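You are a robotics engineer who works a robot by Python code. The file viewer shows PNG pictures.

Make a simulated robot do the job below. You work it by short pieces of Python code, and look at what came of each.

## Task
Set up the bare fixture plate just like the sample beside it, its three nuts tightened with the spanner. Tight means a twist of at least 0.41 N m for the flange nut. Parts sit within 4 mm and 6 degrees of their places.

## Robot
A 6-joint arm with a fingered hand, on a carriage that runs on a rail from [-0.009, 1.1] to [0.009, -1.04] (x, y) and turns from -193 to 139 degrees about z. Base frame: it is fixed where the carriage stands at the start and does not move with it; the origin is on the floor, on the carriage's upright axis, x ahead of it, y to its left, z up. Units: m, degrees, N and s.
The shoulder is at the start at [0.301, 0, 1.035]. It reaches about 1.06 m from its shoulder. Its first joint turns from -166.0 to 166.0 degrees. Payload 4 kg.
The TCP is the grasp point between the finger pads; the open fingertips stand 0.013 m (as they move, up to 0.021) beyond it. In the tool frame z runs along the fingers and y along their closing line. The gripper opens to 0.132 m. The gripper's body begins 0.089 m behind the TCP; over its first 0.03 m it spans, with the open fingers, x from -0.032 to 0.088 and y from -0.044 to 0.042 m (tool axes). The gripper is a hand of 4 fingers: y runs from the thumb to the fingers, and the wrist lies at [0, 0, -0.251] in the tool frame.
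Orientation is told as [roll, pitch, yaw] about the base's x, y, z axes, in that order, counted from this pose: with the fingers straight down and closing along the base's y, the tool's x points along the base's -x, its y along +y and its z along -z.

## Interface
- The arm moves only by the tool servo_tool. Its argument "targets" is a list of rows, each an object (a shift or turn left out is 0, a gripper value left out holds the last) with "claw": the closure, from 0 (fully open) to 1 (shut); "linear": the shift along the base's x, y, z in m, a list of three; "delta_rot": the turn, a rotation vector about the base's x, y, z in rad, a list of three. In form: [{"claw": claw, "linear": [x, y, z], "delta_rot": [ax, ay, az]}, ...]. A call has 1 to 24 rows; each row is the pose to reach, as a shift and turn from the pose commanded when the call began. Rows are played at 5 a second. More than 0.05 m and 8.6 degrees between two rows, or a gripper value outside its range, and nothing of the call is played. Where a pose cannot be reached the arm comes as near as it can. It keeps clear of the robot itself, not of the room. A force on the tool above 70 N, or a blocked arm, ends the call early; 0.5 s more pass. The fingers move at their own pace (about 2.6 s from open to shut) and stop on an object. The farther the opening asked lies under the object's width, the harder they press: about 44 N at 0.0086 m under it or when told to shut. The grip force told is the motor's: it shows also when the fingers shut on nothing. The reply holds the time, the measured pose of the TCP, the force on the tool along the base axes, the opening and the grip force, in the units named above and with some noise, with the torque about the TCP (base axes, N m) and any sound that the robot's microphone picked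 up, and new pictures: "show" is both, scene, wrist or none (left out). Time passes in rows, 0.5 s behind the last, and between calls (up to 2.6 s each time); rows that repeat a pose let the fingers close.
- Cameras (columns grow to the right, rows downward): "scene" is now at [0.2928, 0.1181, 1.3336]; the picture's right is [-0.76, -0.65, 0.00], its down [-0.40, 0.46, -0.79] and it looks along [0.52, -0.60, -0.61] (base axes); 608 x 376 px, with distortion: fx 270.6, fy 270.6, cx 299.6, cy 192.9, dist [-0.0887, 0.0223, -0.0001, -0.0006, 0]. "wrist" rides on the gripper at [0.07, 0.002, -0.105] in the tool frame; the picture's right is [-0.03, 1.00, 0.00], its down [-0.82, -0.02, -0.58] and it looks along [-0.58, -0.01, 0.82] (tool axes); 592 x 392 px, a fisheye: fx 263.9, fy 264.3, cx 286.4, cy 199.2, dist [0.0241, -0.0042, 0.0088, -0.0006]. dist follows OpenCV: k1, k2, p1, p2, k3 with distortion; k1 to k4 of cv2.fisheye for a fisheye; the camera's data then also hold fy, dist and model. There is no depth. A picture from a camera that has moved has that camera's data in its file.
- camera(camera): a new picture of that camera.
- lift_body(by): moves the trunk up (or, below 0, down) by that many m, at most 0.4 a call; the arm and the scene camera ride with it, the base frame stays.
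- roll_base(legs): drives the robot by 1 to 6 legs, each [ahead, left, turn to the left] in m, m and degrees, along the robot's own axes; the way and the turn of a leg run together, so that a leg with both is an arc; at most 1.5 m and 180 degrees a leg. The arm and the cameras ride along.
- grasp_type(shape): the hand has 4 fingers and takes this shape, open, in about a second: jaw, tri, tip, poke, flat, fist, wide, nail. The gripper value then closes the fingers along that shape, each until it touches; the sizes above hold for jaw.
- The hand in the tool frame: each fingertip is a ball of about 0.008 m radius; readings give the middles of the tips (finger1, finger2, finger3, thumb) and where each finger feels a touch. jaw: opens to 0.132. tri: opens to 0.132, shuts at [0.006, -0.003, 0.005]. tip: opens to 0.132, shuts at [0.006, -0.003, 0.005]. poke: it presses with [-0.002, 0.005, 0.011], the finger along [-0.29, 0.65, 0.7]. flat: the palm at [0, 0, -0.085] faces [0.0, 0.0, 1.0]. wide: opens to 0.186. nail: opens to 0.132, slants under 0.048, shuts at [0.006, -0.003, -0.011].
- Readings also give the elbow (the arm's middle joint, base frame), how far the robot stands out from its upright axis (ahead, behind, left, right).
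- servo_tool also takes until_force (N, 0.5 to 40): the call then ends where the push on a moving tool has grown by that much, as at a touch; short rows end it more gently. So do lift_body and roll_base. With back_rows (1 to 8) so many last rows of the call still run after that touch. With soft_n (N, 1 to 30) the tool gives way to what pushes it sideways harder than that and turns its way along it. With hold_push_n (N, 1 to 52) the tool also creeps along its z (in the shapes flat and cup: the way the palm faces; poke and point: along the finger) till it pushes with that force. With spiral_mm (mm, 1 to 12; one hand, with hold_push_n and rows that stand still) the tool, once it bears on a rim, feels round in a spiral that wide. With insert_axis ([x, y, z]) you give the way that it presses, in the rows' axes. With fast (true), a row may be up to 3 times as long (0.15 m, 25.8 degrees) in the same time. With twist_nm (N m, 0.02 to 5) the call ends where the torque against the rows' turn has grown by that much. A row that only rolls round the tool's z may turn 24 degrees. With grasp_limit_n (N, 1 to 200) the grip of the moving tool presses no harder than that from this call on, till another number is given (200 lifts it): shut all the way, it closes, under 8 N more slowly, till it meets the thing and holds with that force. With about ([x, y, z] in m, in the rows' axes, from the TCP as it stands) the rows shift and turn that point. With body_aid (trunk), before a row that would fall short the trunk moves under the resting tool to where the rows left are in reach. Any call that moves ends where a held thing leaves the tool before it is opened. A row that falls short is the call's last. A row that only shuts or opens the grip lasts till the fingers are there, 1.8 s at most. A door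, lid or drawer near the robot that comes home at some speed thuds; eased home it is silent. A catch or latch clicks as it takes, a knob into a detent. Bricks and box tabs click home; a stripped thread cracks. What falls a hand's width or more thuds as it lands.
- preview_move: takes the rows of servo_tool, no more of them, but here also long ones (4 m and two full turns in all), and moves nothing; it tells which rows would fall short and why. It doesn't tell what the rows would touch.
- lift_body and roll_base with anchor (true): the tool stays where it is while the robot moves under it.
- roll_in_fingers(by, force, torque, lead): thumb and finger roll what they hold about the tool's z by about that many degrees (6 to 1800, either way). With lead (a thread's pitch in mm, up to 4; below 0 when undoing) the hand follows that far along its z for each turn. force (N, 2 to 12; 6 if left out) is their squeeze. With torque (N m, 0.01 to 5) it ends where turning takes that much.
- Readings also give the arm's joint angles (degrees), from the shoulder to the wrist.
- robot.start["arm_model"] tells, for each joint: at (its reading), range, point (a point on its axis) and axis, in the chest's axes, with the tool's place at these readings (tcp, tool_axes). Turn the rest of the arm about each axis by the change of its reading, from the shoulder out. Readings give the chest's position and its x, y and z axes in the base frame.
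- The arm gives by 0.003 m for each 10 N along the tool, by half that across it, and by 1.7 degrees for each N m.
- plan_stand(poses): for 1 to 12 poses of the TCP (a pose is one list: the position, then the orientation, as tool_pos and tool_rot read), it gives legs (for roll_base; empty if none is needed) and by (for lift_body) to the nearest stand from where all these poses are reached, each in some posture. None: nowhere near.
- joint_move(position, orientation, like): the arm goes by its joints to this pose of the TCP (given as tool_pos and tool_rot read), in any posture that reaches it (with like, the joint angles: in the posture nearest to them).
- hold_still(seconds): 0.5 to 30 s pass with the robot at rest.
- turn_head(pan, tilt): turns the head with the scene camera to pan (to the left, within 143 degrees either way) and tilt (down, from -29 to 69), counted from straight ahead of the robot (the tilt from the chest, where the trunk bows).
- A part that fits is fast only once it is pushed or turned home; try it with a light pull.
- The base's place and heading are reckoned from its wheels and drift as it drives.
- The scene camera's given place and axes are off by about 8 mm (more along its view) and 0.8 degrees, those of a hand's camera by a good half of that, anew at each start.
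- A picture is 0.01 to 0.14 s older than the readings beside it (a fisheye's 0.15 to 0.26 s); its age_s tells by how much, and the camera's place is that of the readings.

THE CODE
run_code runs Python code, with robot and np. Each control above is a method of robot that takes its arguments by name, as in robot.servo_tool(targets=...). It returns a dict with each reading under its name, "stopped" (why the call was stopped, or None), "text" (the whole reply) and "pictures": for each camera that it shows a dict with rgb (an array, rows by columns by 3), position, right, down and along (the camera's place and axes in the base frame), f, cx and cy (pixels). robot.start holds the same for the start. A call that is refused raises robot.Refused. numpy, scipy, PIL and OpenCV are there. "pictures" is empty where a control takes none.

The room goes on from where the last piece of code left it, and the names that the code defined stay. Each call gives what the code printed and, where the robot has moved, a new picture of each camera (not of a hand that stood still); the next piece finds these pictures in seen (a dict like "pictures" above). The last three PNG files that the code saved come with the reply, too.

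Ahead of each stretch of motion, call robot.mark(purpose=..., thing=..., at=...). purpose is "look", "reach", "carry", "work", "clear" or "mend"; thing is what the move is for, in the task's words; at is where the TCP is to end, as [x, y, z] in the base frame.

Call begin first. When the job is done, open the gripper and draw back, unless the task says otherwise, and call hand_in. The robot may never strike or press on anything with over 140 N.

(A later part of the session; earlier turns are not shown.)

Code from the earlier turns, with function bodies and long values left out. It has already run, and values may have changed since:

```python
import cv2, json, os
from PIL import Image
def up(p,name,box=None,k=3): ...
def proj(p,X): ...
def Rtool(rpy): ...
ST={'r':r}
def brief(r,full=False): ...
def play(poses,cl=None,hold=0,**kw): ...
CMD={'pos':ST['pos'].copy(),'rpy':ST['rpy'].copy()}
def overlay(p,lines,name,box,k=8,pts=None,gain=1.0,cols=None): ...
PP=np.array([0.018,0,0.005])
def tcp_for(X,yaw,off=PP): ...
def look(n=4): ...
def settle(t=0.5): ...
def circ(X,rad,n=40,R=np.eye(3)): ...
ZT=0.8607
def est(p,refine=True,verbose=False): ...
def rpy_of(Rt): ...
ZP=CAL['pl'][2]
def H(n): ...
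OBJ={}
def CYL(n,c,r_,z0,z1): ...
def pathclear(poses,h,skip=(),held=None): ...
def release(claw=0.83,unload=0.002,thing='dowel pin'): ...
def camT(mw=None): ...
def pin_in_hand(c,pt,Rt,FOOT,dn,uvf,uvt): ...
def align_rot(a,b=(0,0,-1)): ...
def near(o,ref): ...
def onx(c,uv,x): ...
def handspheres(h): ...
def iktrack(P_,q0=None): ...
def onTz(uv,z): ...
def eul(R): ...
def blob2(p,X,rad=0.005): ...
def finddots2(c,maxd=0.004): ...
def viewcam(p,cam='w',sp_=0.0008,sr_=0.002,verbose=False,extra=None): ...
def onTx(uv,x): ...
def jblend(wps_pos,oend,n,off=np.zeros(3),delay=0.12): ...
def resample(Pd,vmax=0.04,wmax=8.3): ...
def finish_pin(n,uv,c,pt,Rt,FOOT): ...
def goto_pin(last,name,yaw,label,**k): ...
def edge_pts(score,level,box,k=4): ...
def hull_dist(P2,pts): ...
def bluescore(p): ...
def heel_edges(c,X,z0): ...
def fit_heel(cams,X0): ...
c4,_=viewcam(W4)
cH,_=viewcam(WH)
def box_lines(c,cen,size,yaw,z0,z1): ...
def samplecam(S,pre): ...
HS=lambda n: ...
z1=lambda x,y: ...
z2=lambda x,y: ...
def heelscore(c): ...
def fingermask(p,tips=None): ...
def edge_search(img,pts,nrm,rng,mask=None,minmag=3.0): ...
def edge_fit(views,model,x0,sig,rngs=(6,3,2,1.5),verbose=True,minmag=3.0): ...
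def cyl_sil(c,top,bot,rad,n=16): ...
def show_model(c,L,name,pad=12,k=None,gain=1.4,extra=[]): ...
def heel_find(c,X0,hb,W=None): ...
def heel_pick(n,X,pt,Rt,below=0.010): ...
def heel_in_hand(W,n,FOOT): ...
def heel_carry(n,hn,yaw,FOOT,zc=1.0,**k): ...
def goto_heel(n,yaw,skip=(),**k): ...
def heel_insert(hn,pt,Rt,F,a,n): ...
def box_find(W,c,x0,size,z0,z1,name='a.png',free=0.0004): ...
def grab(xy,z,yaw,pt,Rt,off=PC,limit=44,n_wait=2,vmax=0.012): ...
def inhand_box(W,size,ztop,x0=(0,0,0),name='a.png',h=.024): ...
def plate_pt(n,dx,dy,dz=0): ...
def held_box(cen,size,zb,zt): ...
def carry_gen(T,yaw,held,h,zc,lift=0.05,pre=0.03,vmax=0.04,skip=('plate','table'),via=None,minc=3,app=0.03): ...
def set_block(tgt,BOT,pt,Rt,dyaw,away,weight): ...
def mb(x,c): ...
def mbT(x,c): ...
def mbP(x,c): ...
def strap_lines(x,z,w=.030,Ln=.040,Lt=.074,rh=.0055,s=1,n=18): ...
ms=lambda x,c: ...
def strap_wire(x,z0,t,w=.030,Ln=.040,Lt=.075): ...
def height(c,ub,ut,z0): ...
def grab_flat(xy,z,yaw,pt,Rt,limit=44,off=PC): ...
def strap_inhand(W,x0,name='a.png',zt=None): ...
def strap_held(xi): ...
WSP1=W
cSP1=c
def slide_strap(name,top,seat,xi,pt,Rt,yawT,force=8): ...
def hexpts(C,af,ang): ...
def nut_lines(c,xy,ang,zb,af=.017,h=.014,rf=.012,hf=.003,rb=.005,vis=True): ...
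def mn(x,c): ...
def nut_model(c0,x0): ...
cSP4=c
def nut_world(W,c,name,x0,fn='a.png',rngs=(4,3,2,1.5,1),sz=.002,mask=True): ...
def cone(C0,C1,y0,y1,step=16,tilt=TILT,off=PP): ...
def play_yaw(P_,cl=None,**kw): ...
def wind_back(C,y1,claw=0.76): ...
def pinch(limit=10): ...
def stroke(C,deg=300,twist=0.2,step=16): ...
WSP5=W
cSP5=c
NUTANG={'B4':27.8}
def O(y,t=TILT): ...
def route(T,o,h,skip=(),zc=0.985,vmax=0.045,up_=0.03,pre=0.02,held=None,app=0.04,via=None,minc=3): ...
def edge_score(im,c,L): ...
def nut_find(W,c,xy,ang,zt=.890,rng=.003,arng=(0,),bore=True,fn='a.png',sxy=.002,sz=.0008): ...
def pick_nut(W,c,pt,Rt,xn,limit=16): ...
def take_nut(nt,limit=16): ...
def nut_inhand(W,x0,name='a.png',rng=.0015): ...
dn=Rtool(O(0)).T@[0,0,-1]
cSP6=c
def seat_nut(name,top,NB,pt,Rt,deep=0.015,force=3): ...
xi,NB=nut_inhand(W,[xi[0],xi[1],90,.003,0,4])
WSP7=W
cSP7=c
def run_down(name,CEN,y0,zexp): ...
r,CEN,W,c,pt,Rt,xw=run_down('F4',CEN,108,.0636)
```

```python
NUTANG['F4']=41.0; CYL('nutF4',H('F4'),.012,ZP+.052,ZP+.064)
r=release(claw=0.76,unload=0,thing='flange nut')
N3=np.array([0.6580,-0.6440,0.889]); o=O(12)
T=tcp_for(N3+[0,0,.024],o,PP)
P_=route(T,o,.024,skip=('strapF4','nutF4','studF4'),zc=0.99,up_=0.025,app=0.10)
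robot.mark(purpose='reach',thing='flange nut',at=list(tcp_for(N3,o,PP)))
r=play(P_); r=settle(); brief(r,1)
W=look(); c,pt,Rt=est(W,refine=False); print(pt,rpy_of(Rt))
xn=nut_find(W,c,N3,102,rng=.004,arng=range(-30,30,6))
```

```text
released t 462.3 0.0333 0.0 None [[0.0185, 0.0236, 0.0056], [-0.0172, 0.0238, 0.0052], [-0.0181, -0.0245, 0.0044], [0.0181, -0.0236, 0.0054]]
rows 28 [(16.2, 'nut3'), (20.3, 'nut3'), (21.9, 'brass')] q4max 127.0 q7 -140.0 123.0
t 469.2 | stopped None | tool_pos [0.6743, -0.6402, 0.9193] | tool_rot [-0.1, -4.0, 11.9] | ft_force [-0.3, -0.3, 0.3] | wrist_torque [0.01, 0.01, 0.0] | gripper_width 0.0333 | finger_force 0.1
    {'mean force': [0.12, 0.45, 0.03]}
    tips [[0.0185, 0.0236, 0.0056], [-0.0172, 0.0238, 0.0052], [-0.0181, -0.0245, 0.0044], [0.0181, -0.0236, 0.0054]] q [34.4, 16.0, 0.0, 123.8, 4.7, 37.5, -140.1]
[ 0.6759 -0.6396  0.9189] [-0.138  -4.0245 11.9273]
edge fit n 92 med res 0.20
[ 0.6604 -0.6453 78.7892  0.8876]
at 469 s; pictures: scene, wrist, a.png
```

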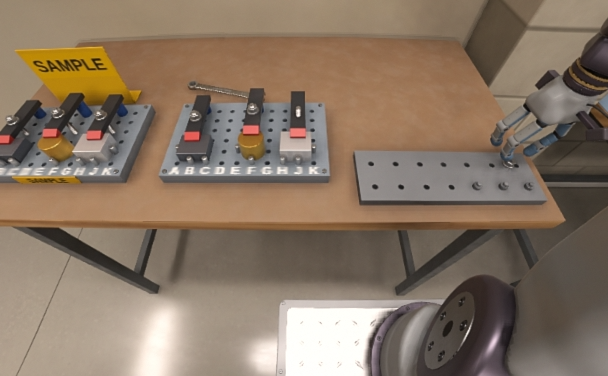

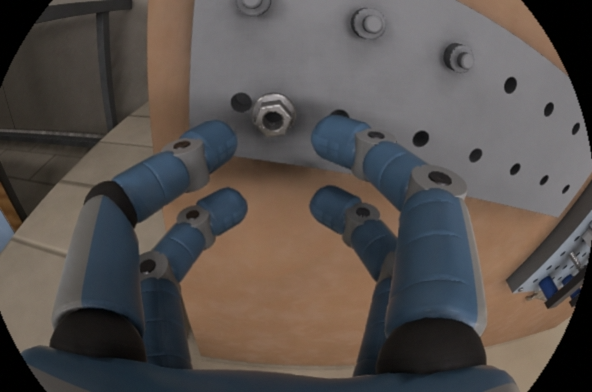

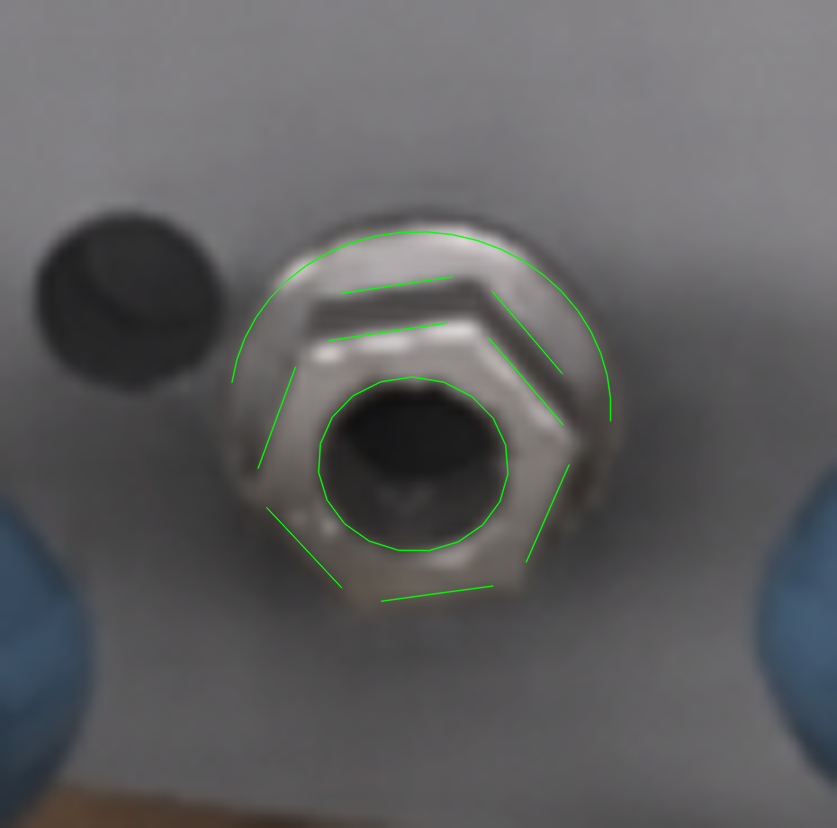

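```python
r,nt=pick_nut(W,c,pt,Rt,xn)
```

```text
t 471.4 | stopped None | tool_pos [0.677, -0.6496, 0.8968] | tool_rot [0.0, -4.1, -11.2] | ft_force [0.4, 0.1, 0.2] | wrist_torque [-0.01, 0.01, 0.0] | gripper_width 0.0333 | finger_force 0.1
    {'mean force': [-0.12, 0.3, -0.18]}
    tips [[0.0185, 0.0236, 0.0056], [-0.0172, 0.0238, 0.0052], [-0.0181, -0.0245, 0.0044], [0.0181, -0.0236, 0.0054]] q [34.5, 18.6, 0.0, 124.5, 2.9, 33.2, -115.8]
edge fit n 90 med res 0.28
[ 0.6594 -0.6473 78.5002  0.8887]
nut top in tool [ 0.0183 -0.0002  0.0052]
at 471 s; pictures: scene, wrist, a.png
```

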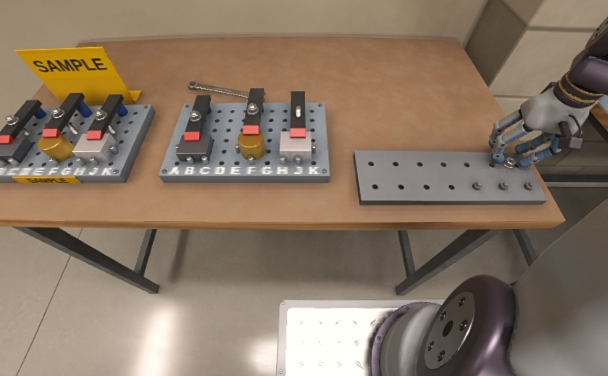

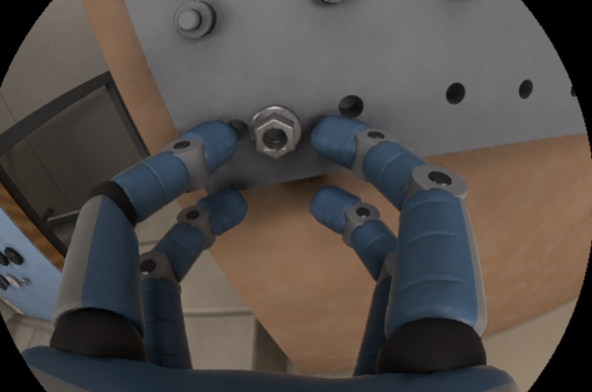

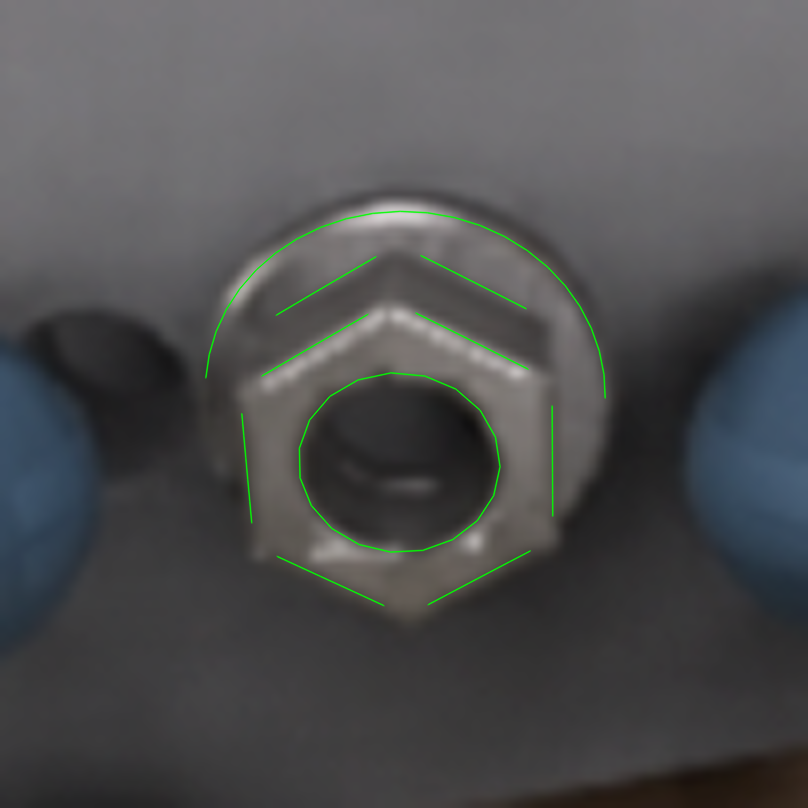

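```python
nt[2]=0.0049
r=take_nut(nt); OBJ.pop('nut3')
NB=np.array([.018,0,.0034])+dn*.012; o=O(98)
T=tcp_for(H('J4')+[0,0,.062+.009],o,NB)
P_=route(T,o,.014,skip=('rack',),zc=0.99,up_=0.045,pre=0.012,vmax=0.04,held=held_box(NB,(.024,.024),NB[2],NB[2]-.012),app=0.03)
robot.mark(purpose='carry',thing='flange nut',at=list(T-[0,0,.021]))
r=play(P_); r=settle(); brief(r,1)
W=look(6); c,pt,Rt=est(W,verbose=True); print(pt,rpy_of(Rt))
xi,NB=nut_inhand(W,[.018,0,90,.0034,0,4])
print(NB,'nut-stud',(pt+Rt@NB-H('J4')-[0,0,.062])*1000)
show_model(c,[circ(H('J4')+[0,0,z_],.005) for z_ in(.062,.044)],'b.png',pad=35,gain=1.3)
```

```text
t 474.1 | stopped None | tool_pos [0.676, -0.6502, 0.895] | tool_rot [0.0, -4.0, -11.2] | ft_force [0.4, -0.8, 0.9] | wrist_torque [0.02, 0.01, 0.0] | gripper_width 0.0072 | finger_force 13.1
    {'mean force': [0.12, -0.08, 1.67], 'touch': [[0.0191, 0.0103, 0.007], None, None, [0.0177, -0.0075, 0.006]]}
    tips [[0.0184, 0.0139, 0.0047], [-0.0179, 0.005, 0.0038], [-0.0189, -0.0061, 0.0043], [0.0184, -0.0125, 0.0044]] q [34.5, 18.8, 0.0, 124.5, 2.9, 33.1, -115.8]
rows 18 [(9.7, 'held-studJ4'), (13.3, 'held-studJ4'), (16.8, 'held-studJ4')] q4max 125.0 q7 -167.0 -116.0
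t 478.6 | stopped None | tool_pos [0.7339, -0.1925, 0.9742] | tool_rot [0.2, -3.6, 97.6] | ft_force [0.1, 0.7, -0.4] | wrist_torque [-0.02, 0.02, -0.01] | gripper_width 0.007 | finger_force 15.5
    {'mean force': [-0.38, 0.2, -0.33], 'touch': [[0.0187, 0.0104, 0.0083], None, None, [0.0179, -0.0081, 0.0054]]}
    tips [[0.0184, 0.0139, 0.0047], [-0.0179, 0.005, 0.0038], [-0.0176, -0.0048, 0.0036], [0.0189, -0.0118, 0.0051]] q [-24.1, 16.3, 0.0, 112.9, 4.8, 50.0, -166.6]
viewcam n 6 e [ 1.05 -0.15 -0.85  0.42  1.27 -0.31] rms 0.101
[ 0.7332 -0.1926  0.9724] [ 0.2003 -3.7668 97.7059]
edge fit n 76 med res 0.35
nut in hand [ 0.0177  0.0011 89.6208  0.0043  0.3303  3.9675]
[0.0186 0.0011 0.0163] nut-stud [-2.4482 -0.5467  8.4543]
at 479 s; pictures: scene, wrist, a.png, b.png
```

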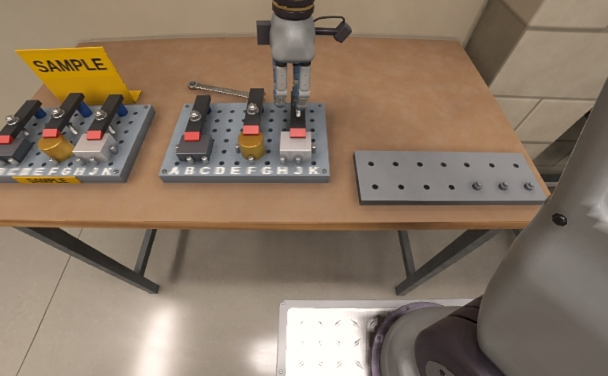

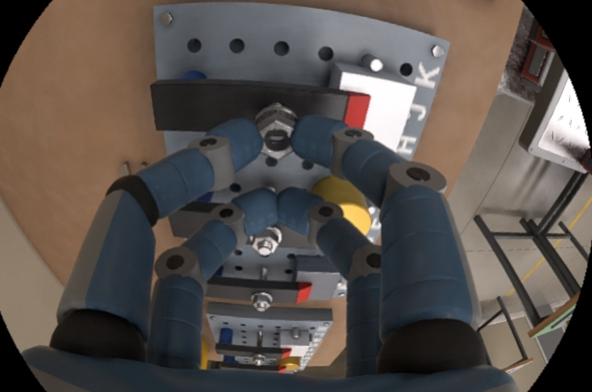

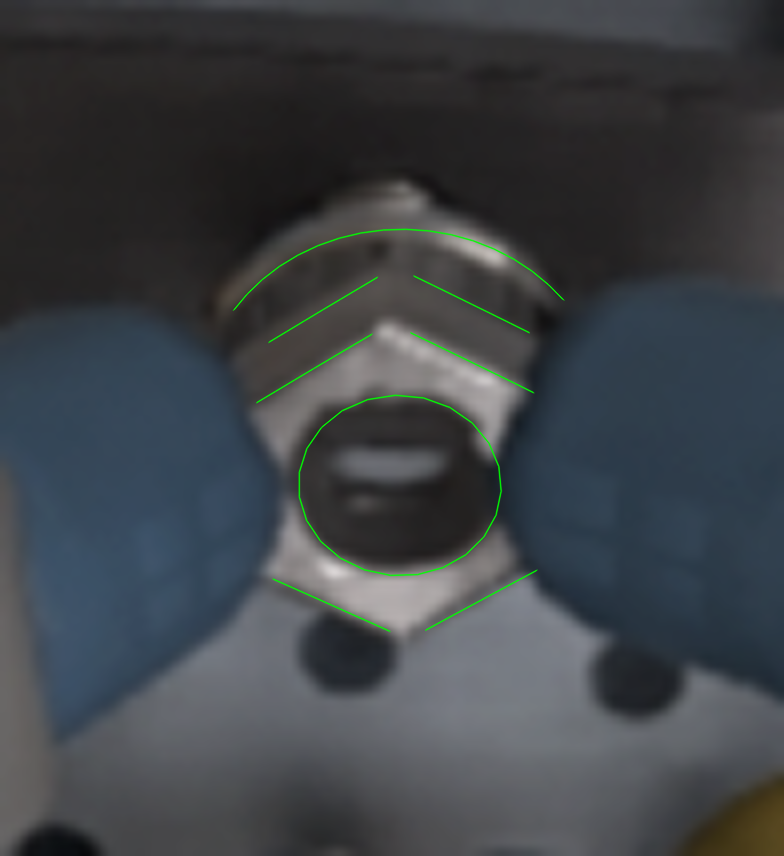

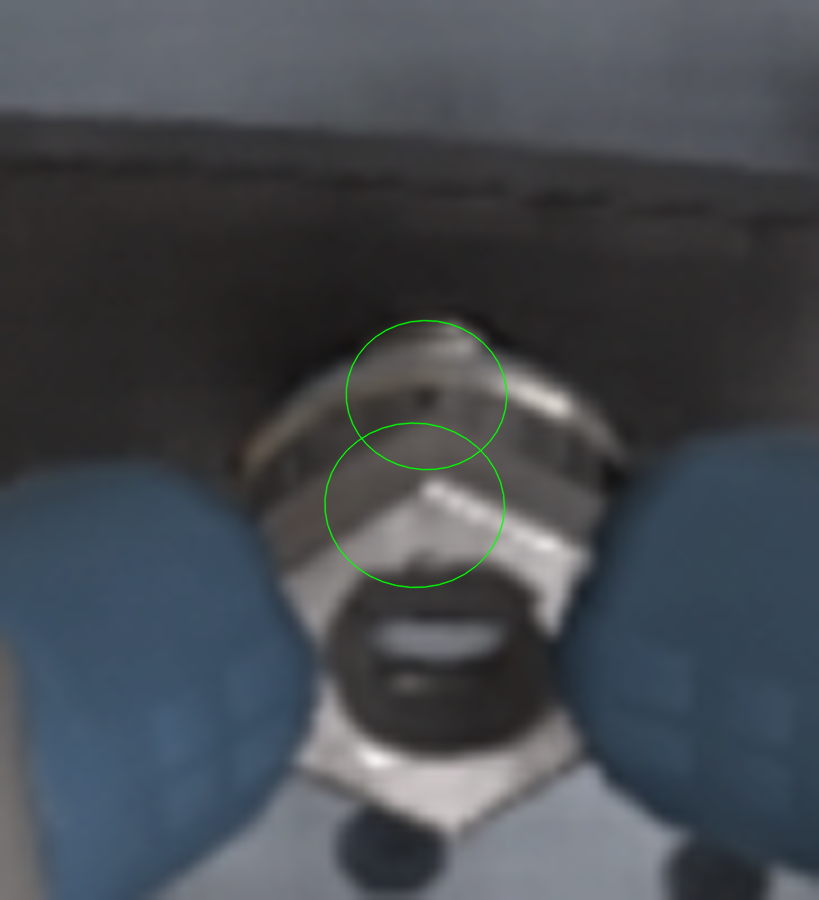

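```python
NB=np.array([.0185,.0005,.016])
r=seat_nut('J4',.062,NB,pt,Rt)
r=settle(); brief(r,1)
W=look(6); c,pt,Rt=est(W,verbose=True); print(pt,rpy_of(Rt),'pinch-stud',(pt+Rt@PP-H('J4'))*1000)
xi,NB=nut_inhand(W,[xi[0],.0005,90,.003,0,4]); print(NB,'nut-plate',(pt+Rt@NB-H('J4'))*1000)
```

```text
t 480.6 | stopped stopped in row 7: the force on the tool changed by as much as was asked; the commanded pose now lies on the row's line, as far along as the tool got | tool_pos [0.7353, -0.1912, 0.9625] | tool_rot [0.2, -3.7, 97.6] | ft_force [-0.5, 1.3, -1.0] | wrist_torque [0.01, 0.03, 0.02] | gripper_width 0.0069 | finger_force 16.6
    {'touch': [[0.019, 0.0111, 0.0082], None, None, [0.0171, -0.0078, 0.0059]], "joints allow a turn about the tool's z of": [340.0, 0.0], 'stopped in row 7': "the force on the tool changed by as much as was asked; the commanded pose now lies on the row's line, as far along as the tool got"}
t 481.1 | stopped None | tool_pos [0.7353, -0.1912, 0.9625] | tool_rot [0.2, -3.7, 97.6] | ft_force [0.1, 1.1, -0.5] | wrist_torque [0.04, 0.02, -0.01] | gripper_width 0.0069 | finger_force 16.0
    {'mean force': [-0.73, 0.3, -0.13], 'touch': [[0.0187, 0.0109, 0.008], None, None, [0.0179, -0.0073, 0.0058]]}
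    tips [[0.0184, 0.0139, 0.0047], [-0.0179, 0.005, 0.0038], [-0.0176, -0.0048, 0.0036], [0.0189, -0.0118, 0.0051]] q [-24.0, 17.4, 0.0, 113.3, 4.9, 48.6, -166.9]
viewcam n 10 e [ 0.75 -1.91 -1.16 -0.29  1.07  1.67] rms 0.085
[ 0.7353 -0.1924  0.9614] [ 0.1555 -3.7698 97.6521] pinch-stud [ 0.786  -0.3924 70.7596]
edge fit n 78 med res 0.31
nut in hand [ 0.0184  0.0013 89.5146  0.0032  6.5641  7.8749]
[ 0.02  -0.     0.015] nut-plate [ 0.9915 -1.7501 60.6816]
at 481 s; pictures: scene, wrist, a.png
```

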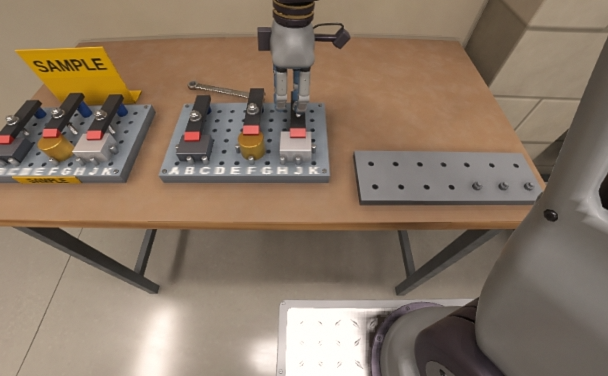

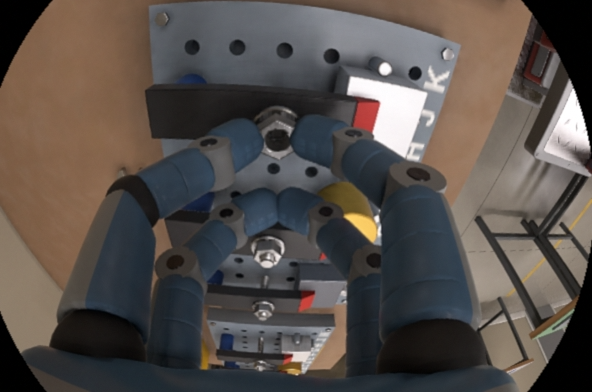

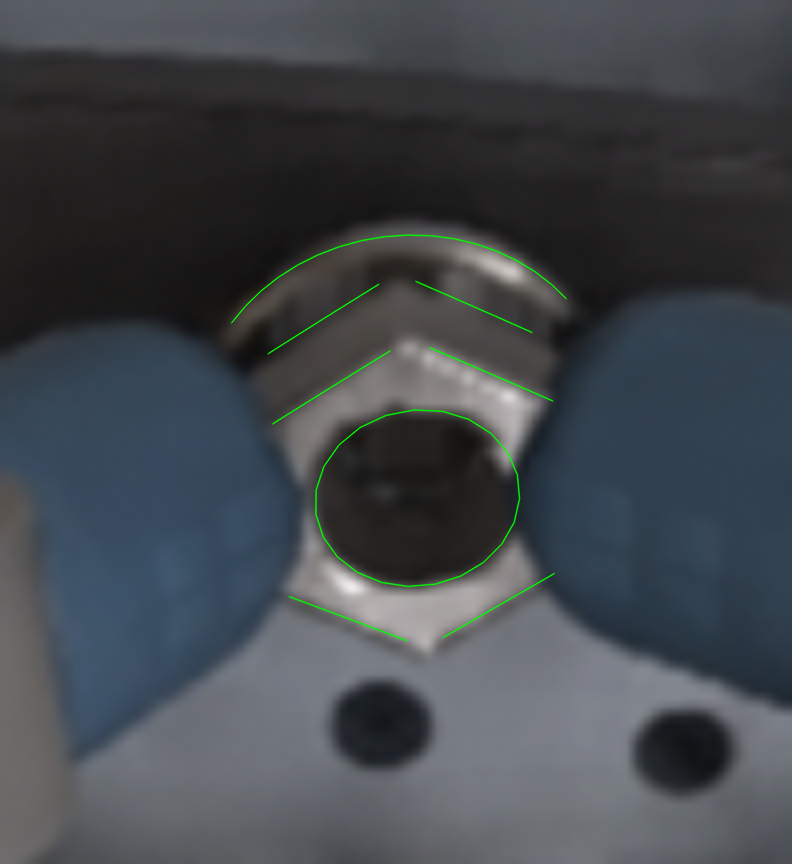

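```python
W=look(16); c,pt,Rt=est(W,verbose=True); print(pt,rpy_of(Rt),'pinch-stud',(pt+Rt@PP-H('J4'))*1000)
g=dict(c); g['rgb']=(255*np.clip(W['rgb']/110.,0,1)**.8).astype(np.uint8)
overlay(g,[],'a.png',(255,112,300,160),18)
nb=pt+Rt@(np.array([.0184,.0010,.0032])+dn*.012); print((nb-H('J4'))*1000)
overlay(g,[proj(c,circ(H('J4')+[0,0,.062],.0042)),proj(c,circ(nb,.0055)),proj(c,circ(nb+[0,0,.012],.0055)),proj(c,circ(nb+[0,0,.003],.012)),proj(c,circ(nb,.012))],'b.png',(245,100,310,165),13,cols=[(0,255,0),(255,0,0),(255,255,0),(0,255,255),(0,120,255)])
```

```text
viewcam n 10 e [ 0.75 -1.91 -1.16 -0.29  1.05  1.68] rms 0.084
[ 0.7353 -0.1924  0.9614] [ 0.1545 -3.7693 97.6507] pinch-stud [ 0.7841 -0.391  70.7584]
[-0.1588 -1.0887 60.531 ]
at 481 s; pictures: a.png, b.png
```

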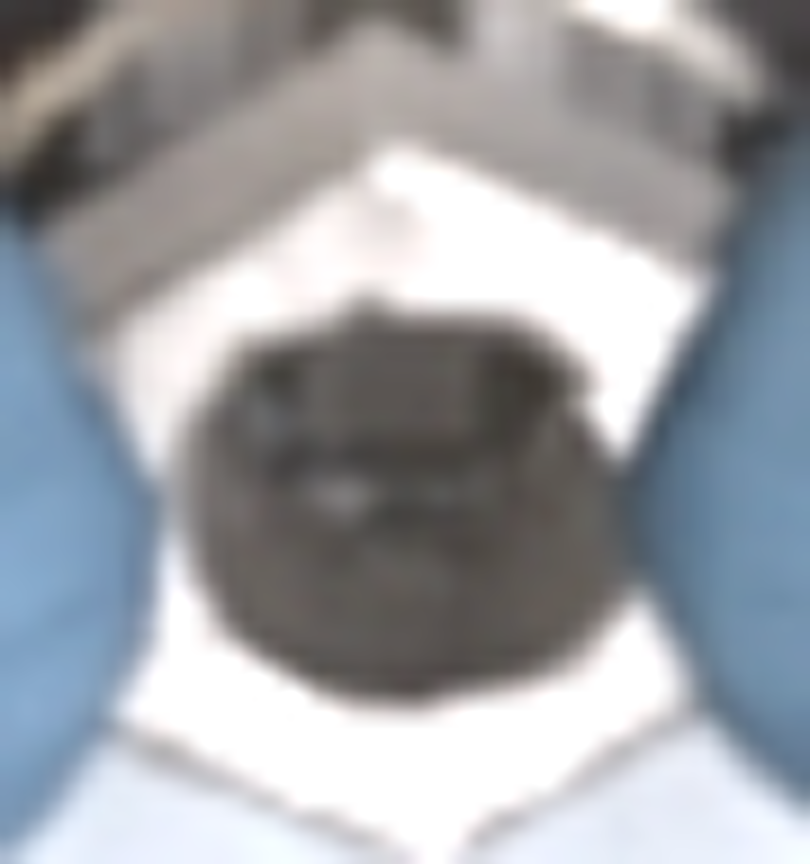

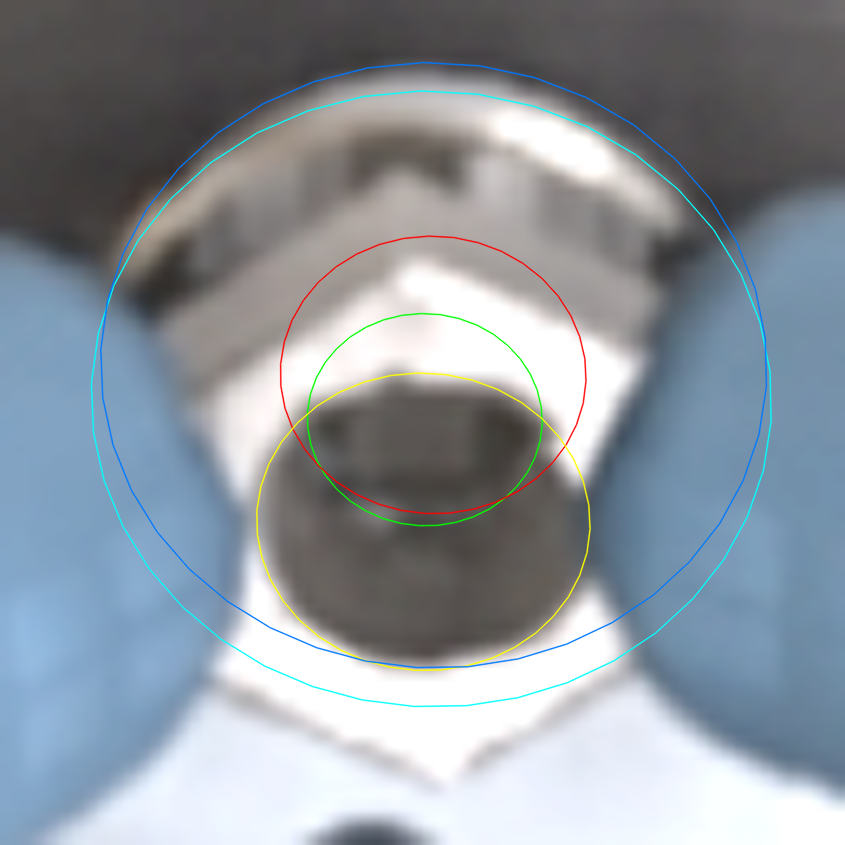

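```python
CMD['rpy']=O(98)
b=np.r_[CMD['pos']+[-.0004,.0008,0],CMD['rpy']]
zs=[0,-.001,-.002,-.0035,-.005,-.007,-.009,-.010,-.011,-.012,-.013,-.014]
r=play(np.array([b+[0,0,z,0,0,0] for z in zs]),None,0,until_force=3.5); brief(r)
r=settle(); brief(r,1)
W=look(6); c,pt,Rt=est(W,verbose=True); print(pt,rpy_of(Rt),'pinch-stud',(pt+Rt@PP-H('J4'))*1000)
xi,NB=nut_inhand(W,[.018,.0005,90,.003,0,4]); print(NB,'nut-plate',(pt+Rt@NB-H('J4'))*1000)
```

```text
t 484.3 | stopped stopped in row 12: the force on the tool changed by as much as was asked; the commanded pose now lies on the row's line, as far along as the tool got | tool_pos [0.7352, -0.1917, 0.9509] | tool_rot [0.4, -3.7, 97.5] | ft_force [0.6, -0.1, 0.0] | wrist_torque [-0.02, 0.14, 0.0] | gripper_width 0.0069 | finger_force 16.1
    {'touch': [[0.0187, 0.0127, 0.0118], None, None, [0.0185, -0.0082, 0.0045]], "joints allow a turn about the tool's z of": [340.0, 0.0], 'stopped in row 12': "the force on the tool changed by as much as was asked; the commanded pose now lies on the row's line, as far along as the tool got"}
t 484.8 | stopped None | tool_pos [0.7354, -0.1918, 0.9511] | tool_rot [0.2, -4.1, 97.6] | ft_force [-2.6, -0.6, 2.1] | wrist_torque [-0.06, 0.18, -0.02] | gripper_width 0.0069 | finger_force 16.1
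    {'mean force': [-1.3, 0.03, 1.03], 'touch': [[0.0187, 0.0126, 0.0112], None, None, [0.0179, -0.0074, 0.0053]]}
    tips [[0.0184, 0.0139, 0.0047], [-0.0179, 0.005, 0.0038], [-0.0176, -0.0048, 0.0036], [0.0182, -0.0132, 0.005]] q [-24.0, 18.2, 0.0, 114.1, 5.5, 46.8, -167.4]
viewcam n 8 e [-0.92 -0.1   0.12  3.28  1.9   0.68] rms 0.092
[ 0.7349 -0.1917  0.95  ] [ 0.2222 -3.8872 97.6544] pinch-stud [ 0.3557  0.3034 59.3639]
edge fit n 82 med res 0.27
nut in hand [ 0.0185  0.0009 90.5026  0.0032  2.6984  7.39  ]
[0.0201 0.0003 0.015 ] nut-plate [ 0.1805 -1.1148 49.2034]
at 485 s; pictures: scene, wrist, a.png
```

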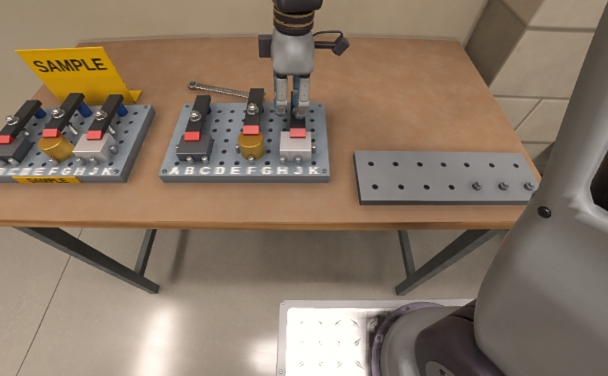

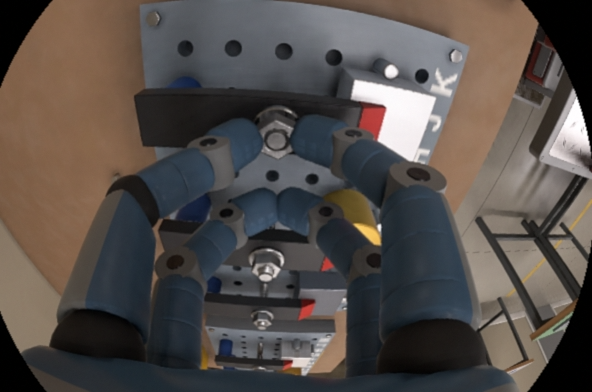

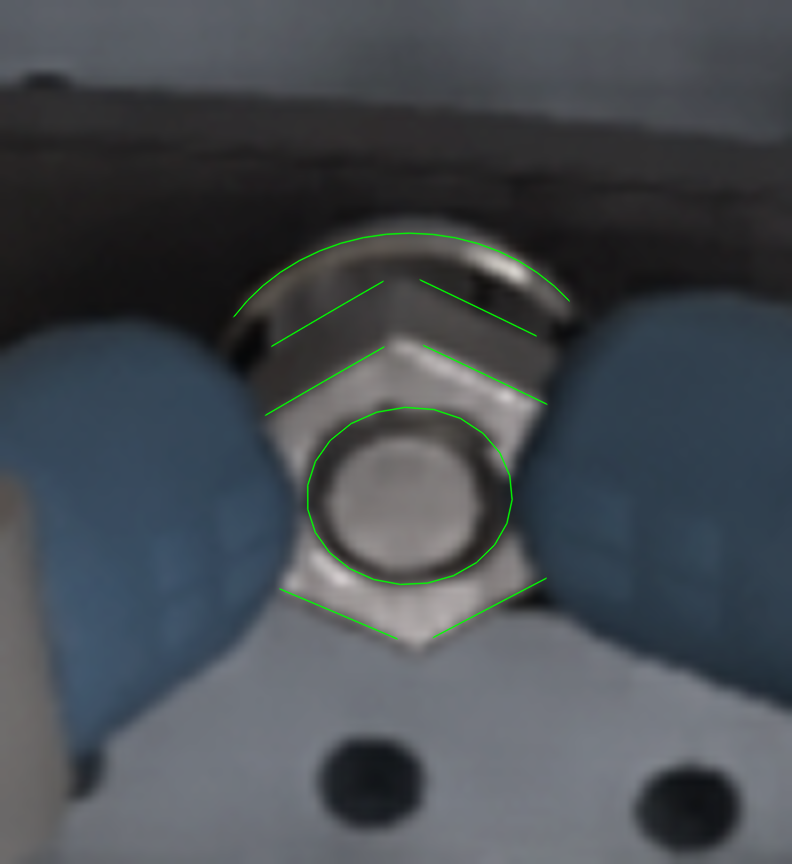

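```python
CMD['rpy']=O(98)
CEN=ST['pos']+Rtool(CMD['rpy'])@PP+np.r_[(H('J4')-(pt+Rt@PP))[:2],0]
print(pathclear(cone(CEN-[0,0,.0045],CEN-[0,0,.0045],98,-210),.024,('studJ4','strapJ4')))
robot.mark(purpose='work',thing='flange nut',at=list(CMD['pos']-[0,0,.0045]))
r,CEN=stroke(CEN,300,0.15)
r=settle(); brief(r)
W=look(6); c,pt,Rt=est(W,verbose=True); print(pt,rpy_of(Rt),'pinch-stud',(pt+Rt@PP-H('J4'))*1000)
xw=nut_world(W,c,'J4',[rpy_of(Rt)[2]+93,ZP+.0593],rngs=(2,1.5,1))
```

```text
[(17.0, 'alu'), (17.2, 'alu'), (17.3, 'alu')]
t 489.2 | stopped None | tool_pos [0.7205, -0.2017, 0.9495] | tool_rot [0.0, -3.9, 157.4] | ft_force [-5.6, 0.5, 1.5] | wrist_torque [-0.13, 0.09, 0.0] | gripper_width 0.006 | finger_force 15.7
    {'touch': [[0.0182, 0.0116, 0.0123], None, None, [0.0192, -0.0077, 0.0051]], "joints allow a turn about the tool's z of": [40.0, -300.0]}
    tips [[0.0184, 0.0139, 0.0047], [-0.0179, 0.005, 0.0038], [-0.0176, -0.0048, 0.0036], [0.0182, -0.0132, 0.005]] q [-24.1, 18.2, 0.0, 114.4, 3.6, 50.3, 134.2]
t 489.7 | stopped None | tool_pos [0.7205, -0.2017, 0.9495] | tool_rot [0.0, -3.9, 157.4] | ft_force [-5.4, 0.9, 1.1] | wrist_torque [-0.13, 0.08, -0.01] | gripper_width 0.006 | finger_force 16.1
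    {'mean force': [-4.87, 0.44, 0.83], 'touch': [[0.0191, 0.0125, 0.0127], None, None, [0.0182, -0.0078, 0.0053]]}
viewcam n 8 e [ 0.66  0.38 -0.18 -0.86 -0.95  0.13] rms 0.106
[ 0.7209 -0.2026  0.9491] [  0.0829  -3.9922 157.4732] pinch-stud [ 0.29    0.1419 58.3895]
edge fit n 38 med res 0.09
nut J4 off [0.0393 0.0117] ang 250.9249352065073 top above plate 59.0
at 490 s; pictures: scene, wrist, a.png
```

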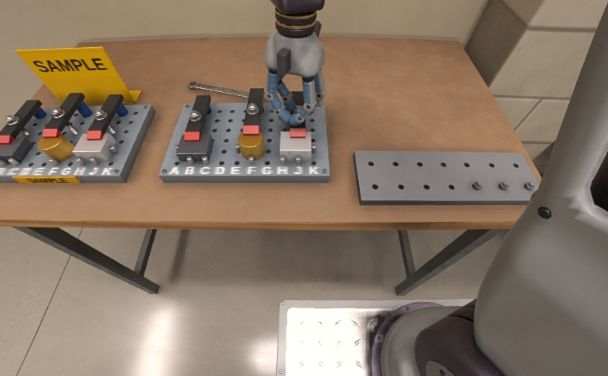

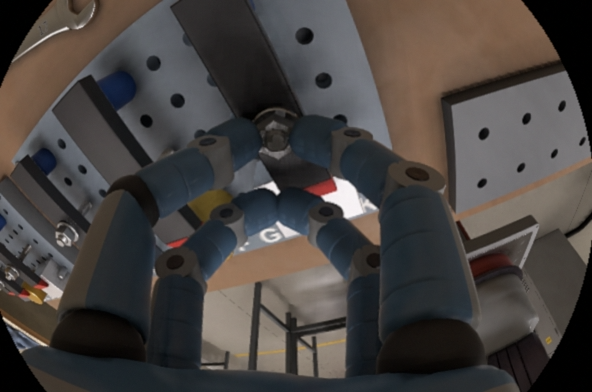

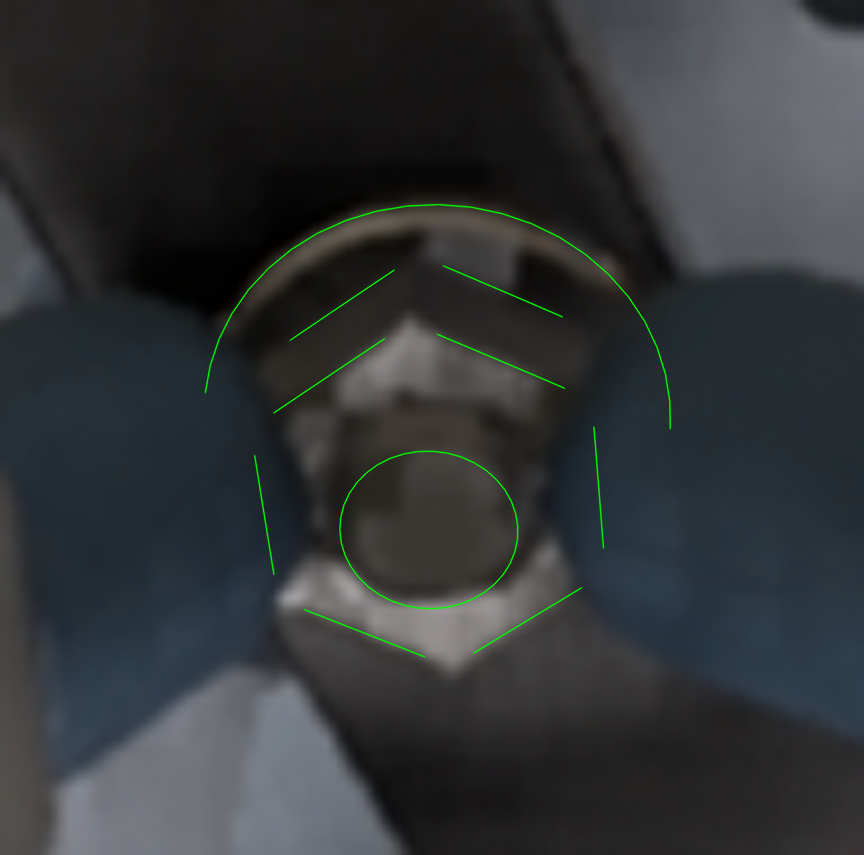

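```python
WSP8=W; cSP8=c
CEN=CEN+[-0.0005,0,0.0001]
r,CEN,W,c,pt,Rt,xw=run_down('J4',CEN,98,.0556)
```

```text
t 502.0 | stopped None | tool_pos [0.721, -0.2013, 0.9481] | tool_rot [0.1, -3.8, 157.9] | ft_force [-0.8, 1.2, -1.2] | wrist_torque [0.0, 0.06, 0.02] | gripper_width 0.0084 | finger_force 14.2
    {'touch': [[0.0176, 0.0097, 0.0063], None, None, [0.0184, -0.009, 0.0046]], "joints allow a turn about the tool's z of": [40.0, -300.0]}
    tips [[0.0184, 0.0149, 0.0043], [-0.0181, 0.0036, 0.0048], [-0.0177, -0.0063, 0.004], [0.0177, -0.0133, 0.0046]] q [-24.2, 18.3, 0.0, 114.5, 3.5, 49.9, 134.0]
t 513.3 | stopped None | tool_pos [0.7207, -0.2011, 0.9462] | tool_rot [0.2, -4.0, 157.6] | ft_force [-2.5, 0.1, -1.1] | wrist_torque [0.0, 0.03, -0.03] | gripper_width 0.0083 | finger_force 14.3
    {'touch': [[0.0177, 0.0084, 0.0065], None, None, [0.0195, -0.0091, 0.005]], "joints allow a turn about the tool's z of": [40.0, -300.0]}
    tips [[0.0183, 0.0147, 0.0049], [-0.018, 0.0053, 0.0041], [-0.0179, -0.0066, 0.004], [0.0182, -0.0139, 0.0043]] q [-24.1, 18.5, 0.0, 114.4, 3.5, 50.2, 134.1]
t 524.2 | stopped stopped in row 21: the torque grew by the amount asked; the commanded pose is now the measured one | tool_pos [0.7204, -0.2069, 0.9461] | tool_rot [0.2, -4.2, 173.0] | ft_force [-0.2, 0.7, 0.3] | wrist_torque [0.0, 0.01, 0.12] | gripper_width 0.008 | finger_force 14.0
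    {'touch': [[0.0171, 0.0091, 0.0055], None, None, [0.02, -0.0105, 0.0058]], "joints allow a turn about the tool's z of": [50.0, -290.0], 'stopped in row 21': 'the torque grew by the amount asked; the commanded pose is now the measured one'}
    tips [[0.0175, 0.0132, 0.0045], [-0.018, 0.0051, 0.0039], [-0.0179, -0.0048, 0.0034], [0.0176, -0.0142, 0.0048]] q [-24.0, 18.5, 0.0, 114.5, 2.5, 50.5, 119.2]
t 524.7 | stopped None | tool_pos [0.7205, -0.2069, 0.9461] | tool_rot [0.2, -4.2, 173.0] | ft_force [-0.6, 1.9, -0.2] | wrist_torque [0.02, -0.03, 0.13] | gripper_width 0.008 | finger_force 14.2
    {'mean force': [-1.0, 1.0, -0.11], 'touch': [[0.016, 0.0104, 0.0059], None, None, [0.02, -0.01, 0.0052]]}
viewcam n 11 e [-0.01  0.23 -0.31  1.9   1.68 -0.2 ] rms 0.079
[ 0.7202 -0.2081  0.9457] [  0.0578  -3.9089 173.0253] pinch-stud [ 0.8631 -0.7676 55.0213]
edge fit n 32 med res 0.20
[  0.7376  -0.2097 277.9898   0.9412]
top above plate 56.78660148046244
at 525 s; pictures: scene, wrist, a.png
```

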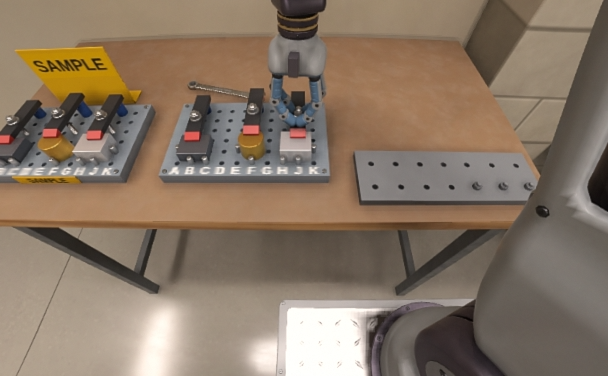

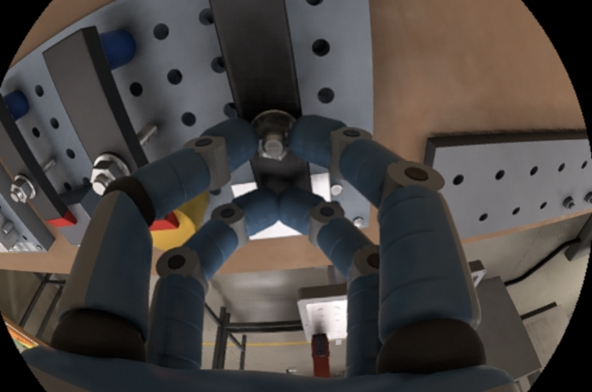

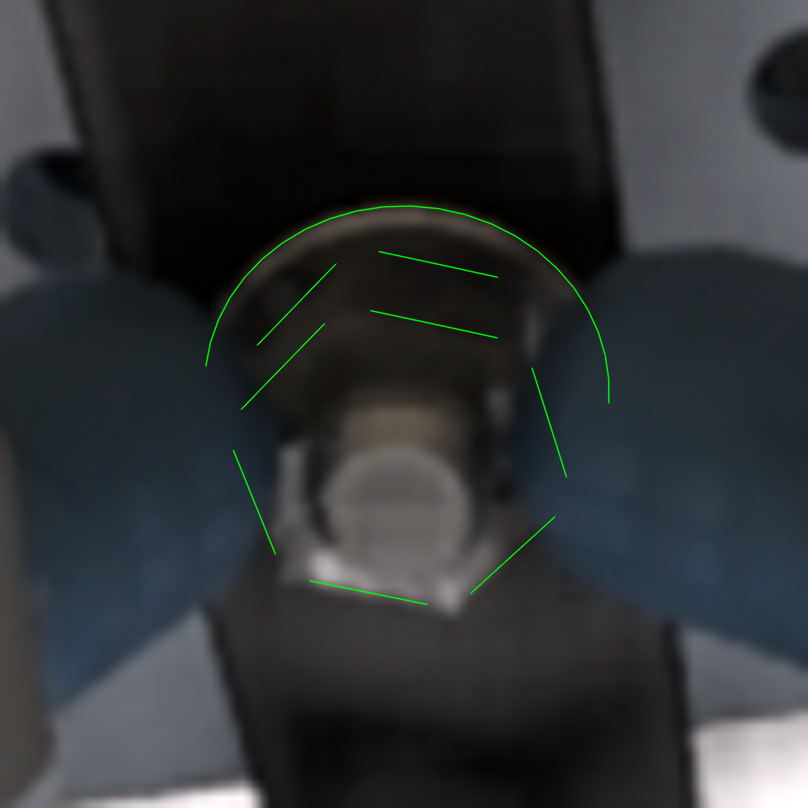

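```python
NUTANG['J4']=38.0; CYL('nutJ4',H('J4'),.012,ZP+.044,ZP+.056)
up(np.clip(WSP7['rgb']*1.3,0,255).astype(np.uint8),'a.png',(55,35,165,230),5)
up(np.clip(WSP5['rgb']*1.3,0,255).astype(np.uint8),'b.png',(430,90,550,200),8)
up(np.clip(WSP1['rgb']*1.3,0,255).astype(np.uint8),'c.png',(190,250,370,320),6)
```

```text
at 525 s; pictures: a.png, b.png, c.png
```

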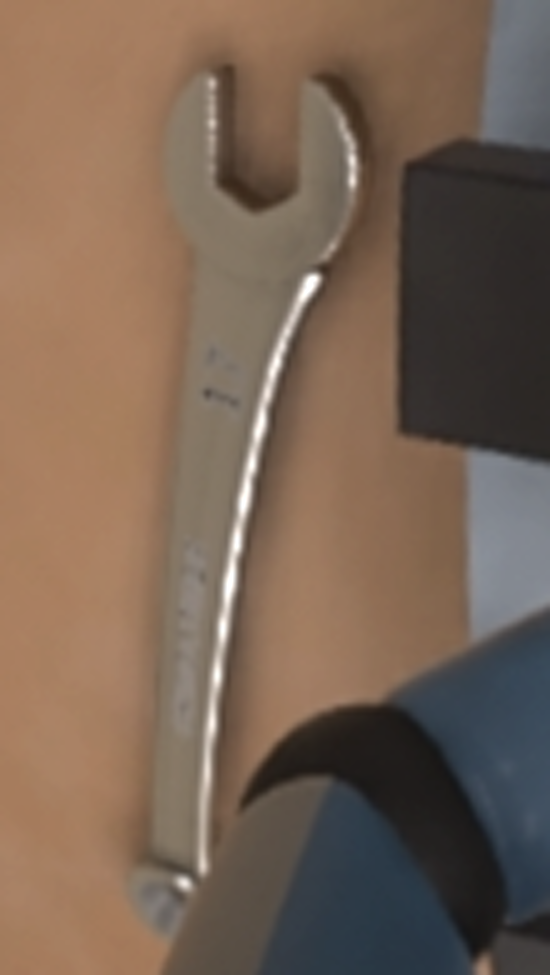

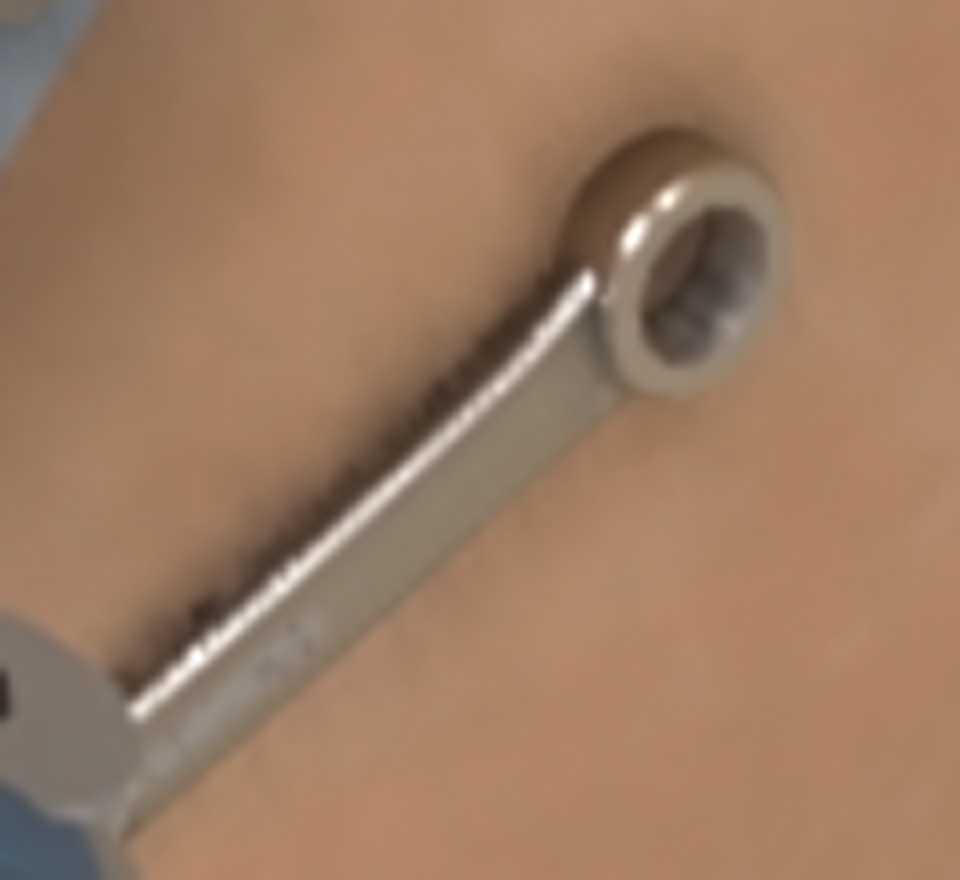

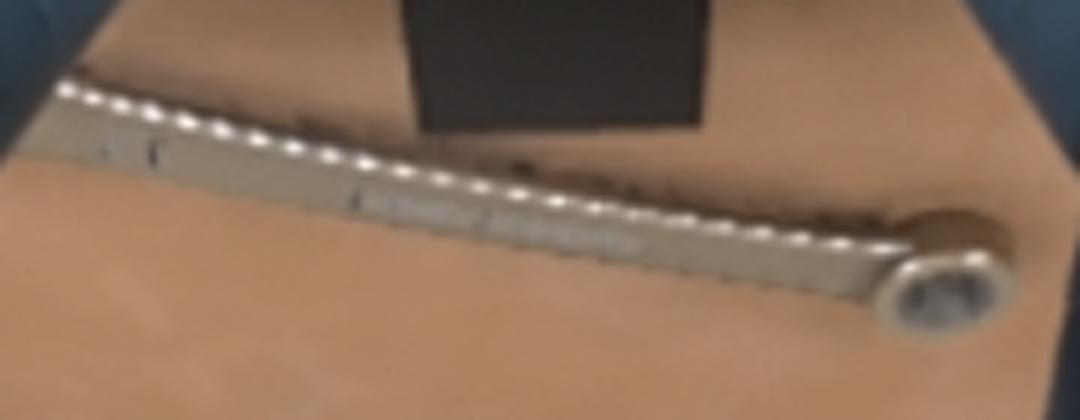

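```python
def rectify(c,cen,ang,z,L=.25,Wd=.07,res=.0002,gain=1.3):
    a=np.radians(ang); u=np.array([np.cos(a),np.sin(a),0]); v=np.array([-u[1],u[0],0])
    s=np.arange(-L/2,L/2,res); t=np.arange(Wd/2,-Wd/2,-res); G=np.r_[cen[:2],z]+s[None,:,None]*u+t[:,None,None]*v
    uv=proj(c,G.reshape(-1,3)).reshape(len(t),len(s),2).astype(np.float32)
    im=cv2.remap(np.clip(c['rgb']*gain,0,255).astype(np.uint8),uv[...,0],uv[...,1],cv2.INTER_CUBIC)
    for k in np.arange(-np.floor(L/2*100),np.floor(L/2*100)+1):
        x=int(round((k*.01+L/2)/res)); cv2.line(im,(x,0),(x,8 if k%5 else 18),(0,255,0),1)
    y=int(round(Wd/2/res)); im[y,::10]=(0,255,0)
    return im
SPC=np.array([0.905,-0.02]); 
ims=[rectify(cc,SPC,74,ZT+.006) for cc in(cSP6,cSP7,cSP5,cSP4)]
Image.fromarray(np.vstack(ims)).save('a.png')
ims=[rectify(cc,SPC,74,ZT+.006) for cc in(cSP8,cSP1,c4,cH)]
Image.fromarray(np.vstack(ims)).save('b.png')
for cc in(cSP6,cSP7,cSP5,cSP4,cSP8,cSP1,c4,cH): print(cc['position'])
```

```text
[ 0.7437 -0.1704  1.077 ]
[ 0.7452 -0.1716  1.0551]
[0.7216 0.051  1.0348]
[ 0.6916 -0.0078  1.0628]
[ 0.7824 -0.235   1.0466]
[0.679  0.0042 1.0245]
[ 0.7407 -0.149   1.1019]
[ 0.5556 -0.0998  0.9988]
at 525 s; pictures: a.png, b.png
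```

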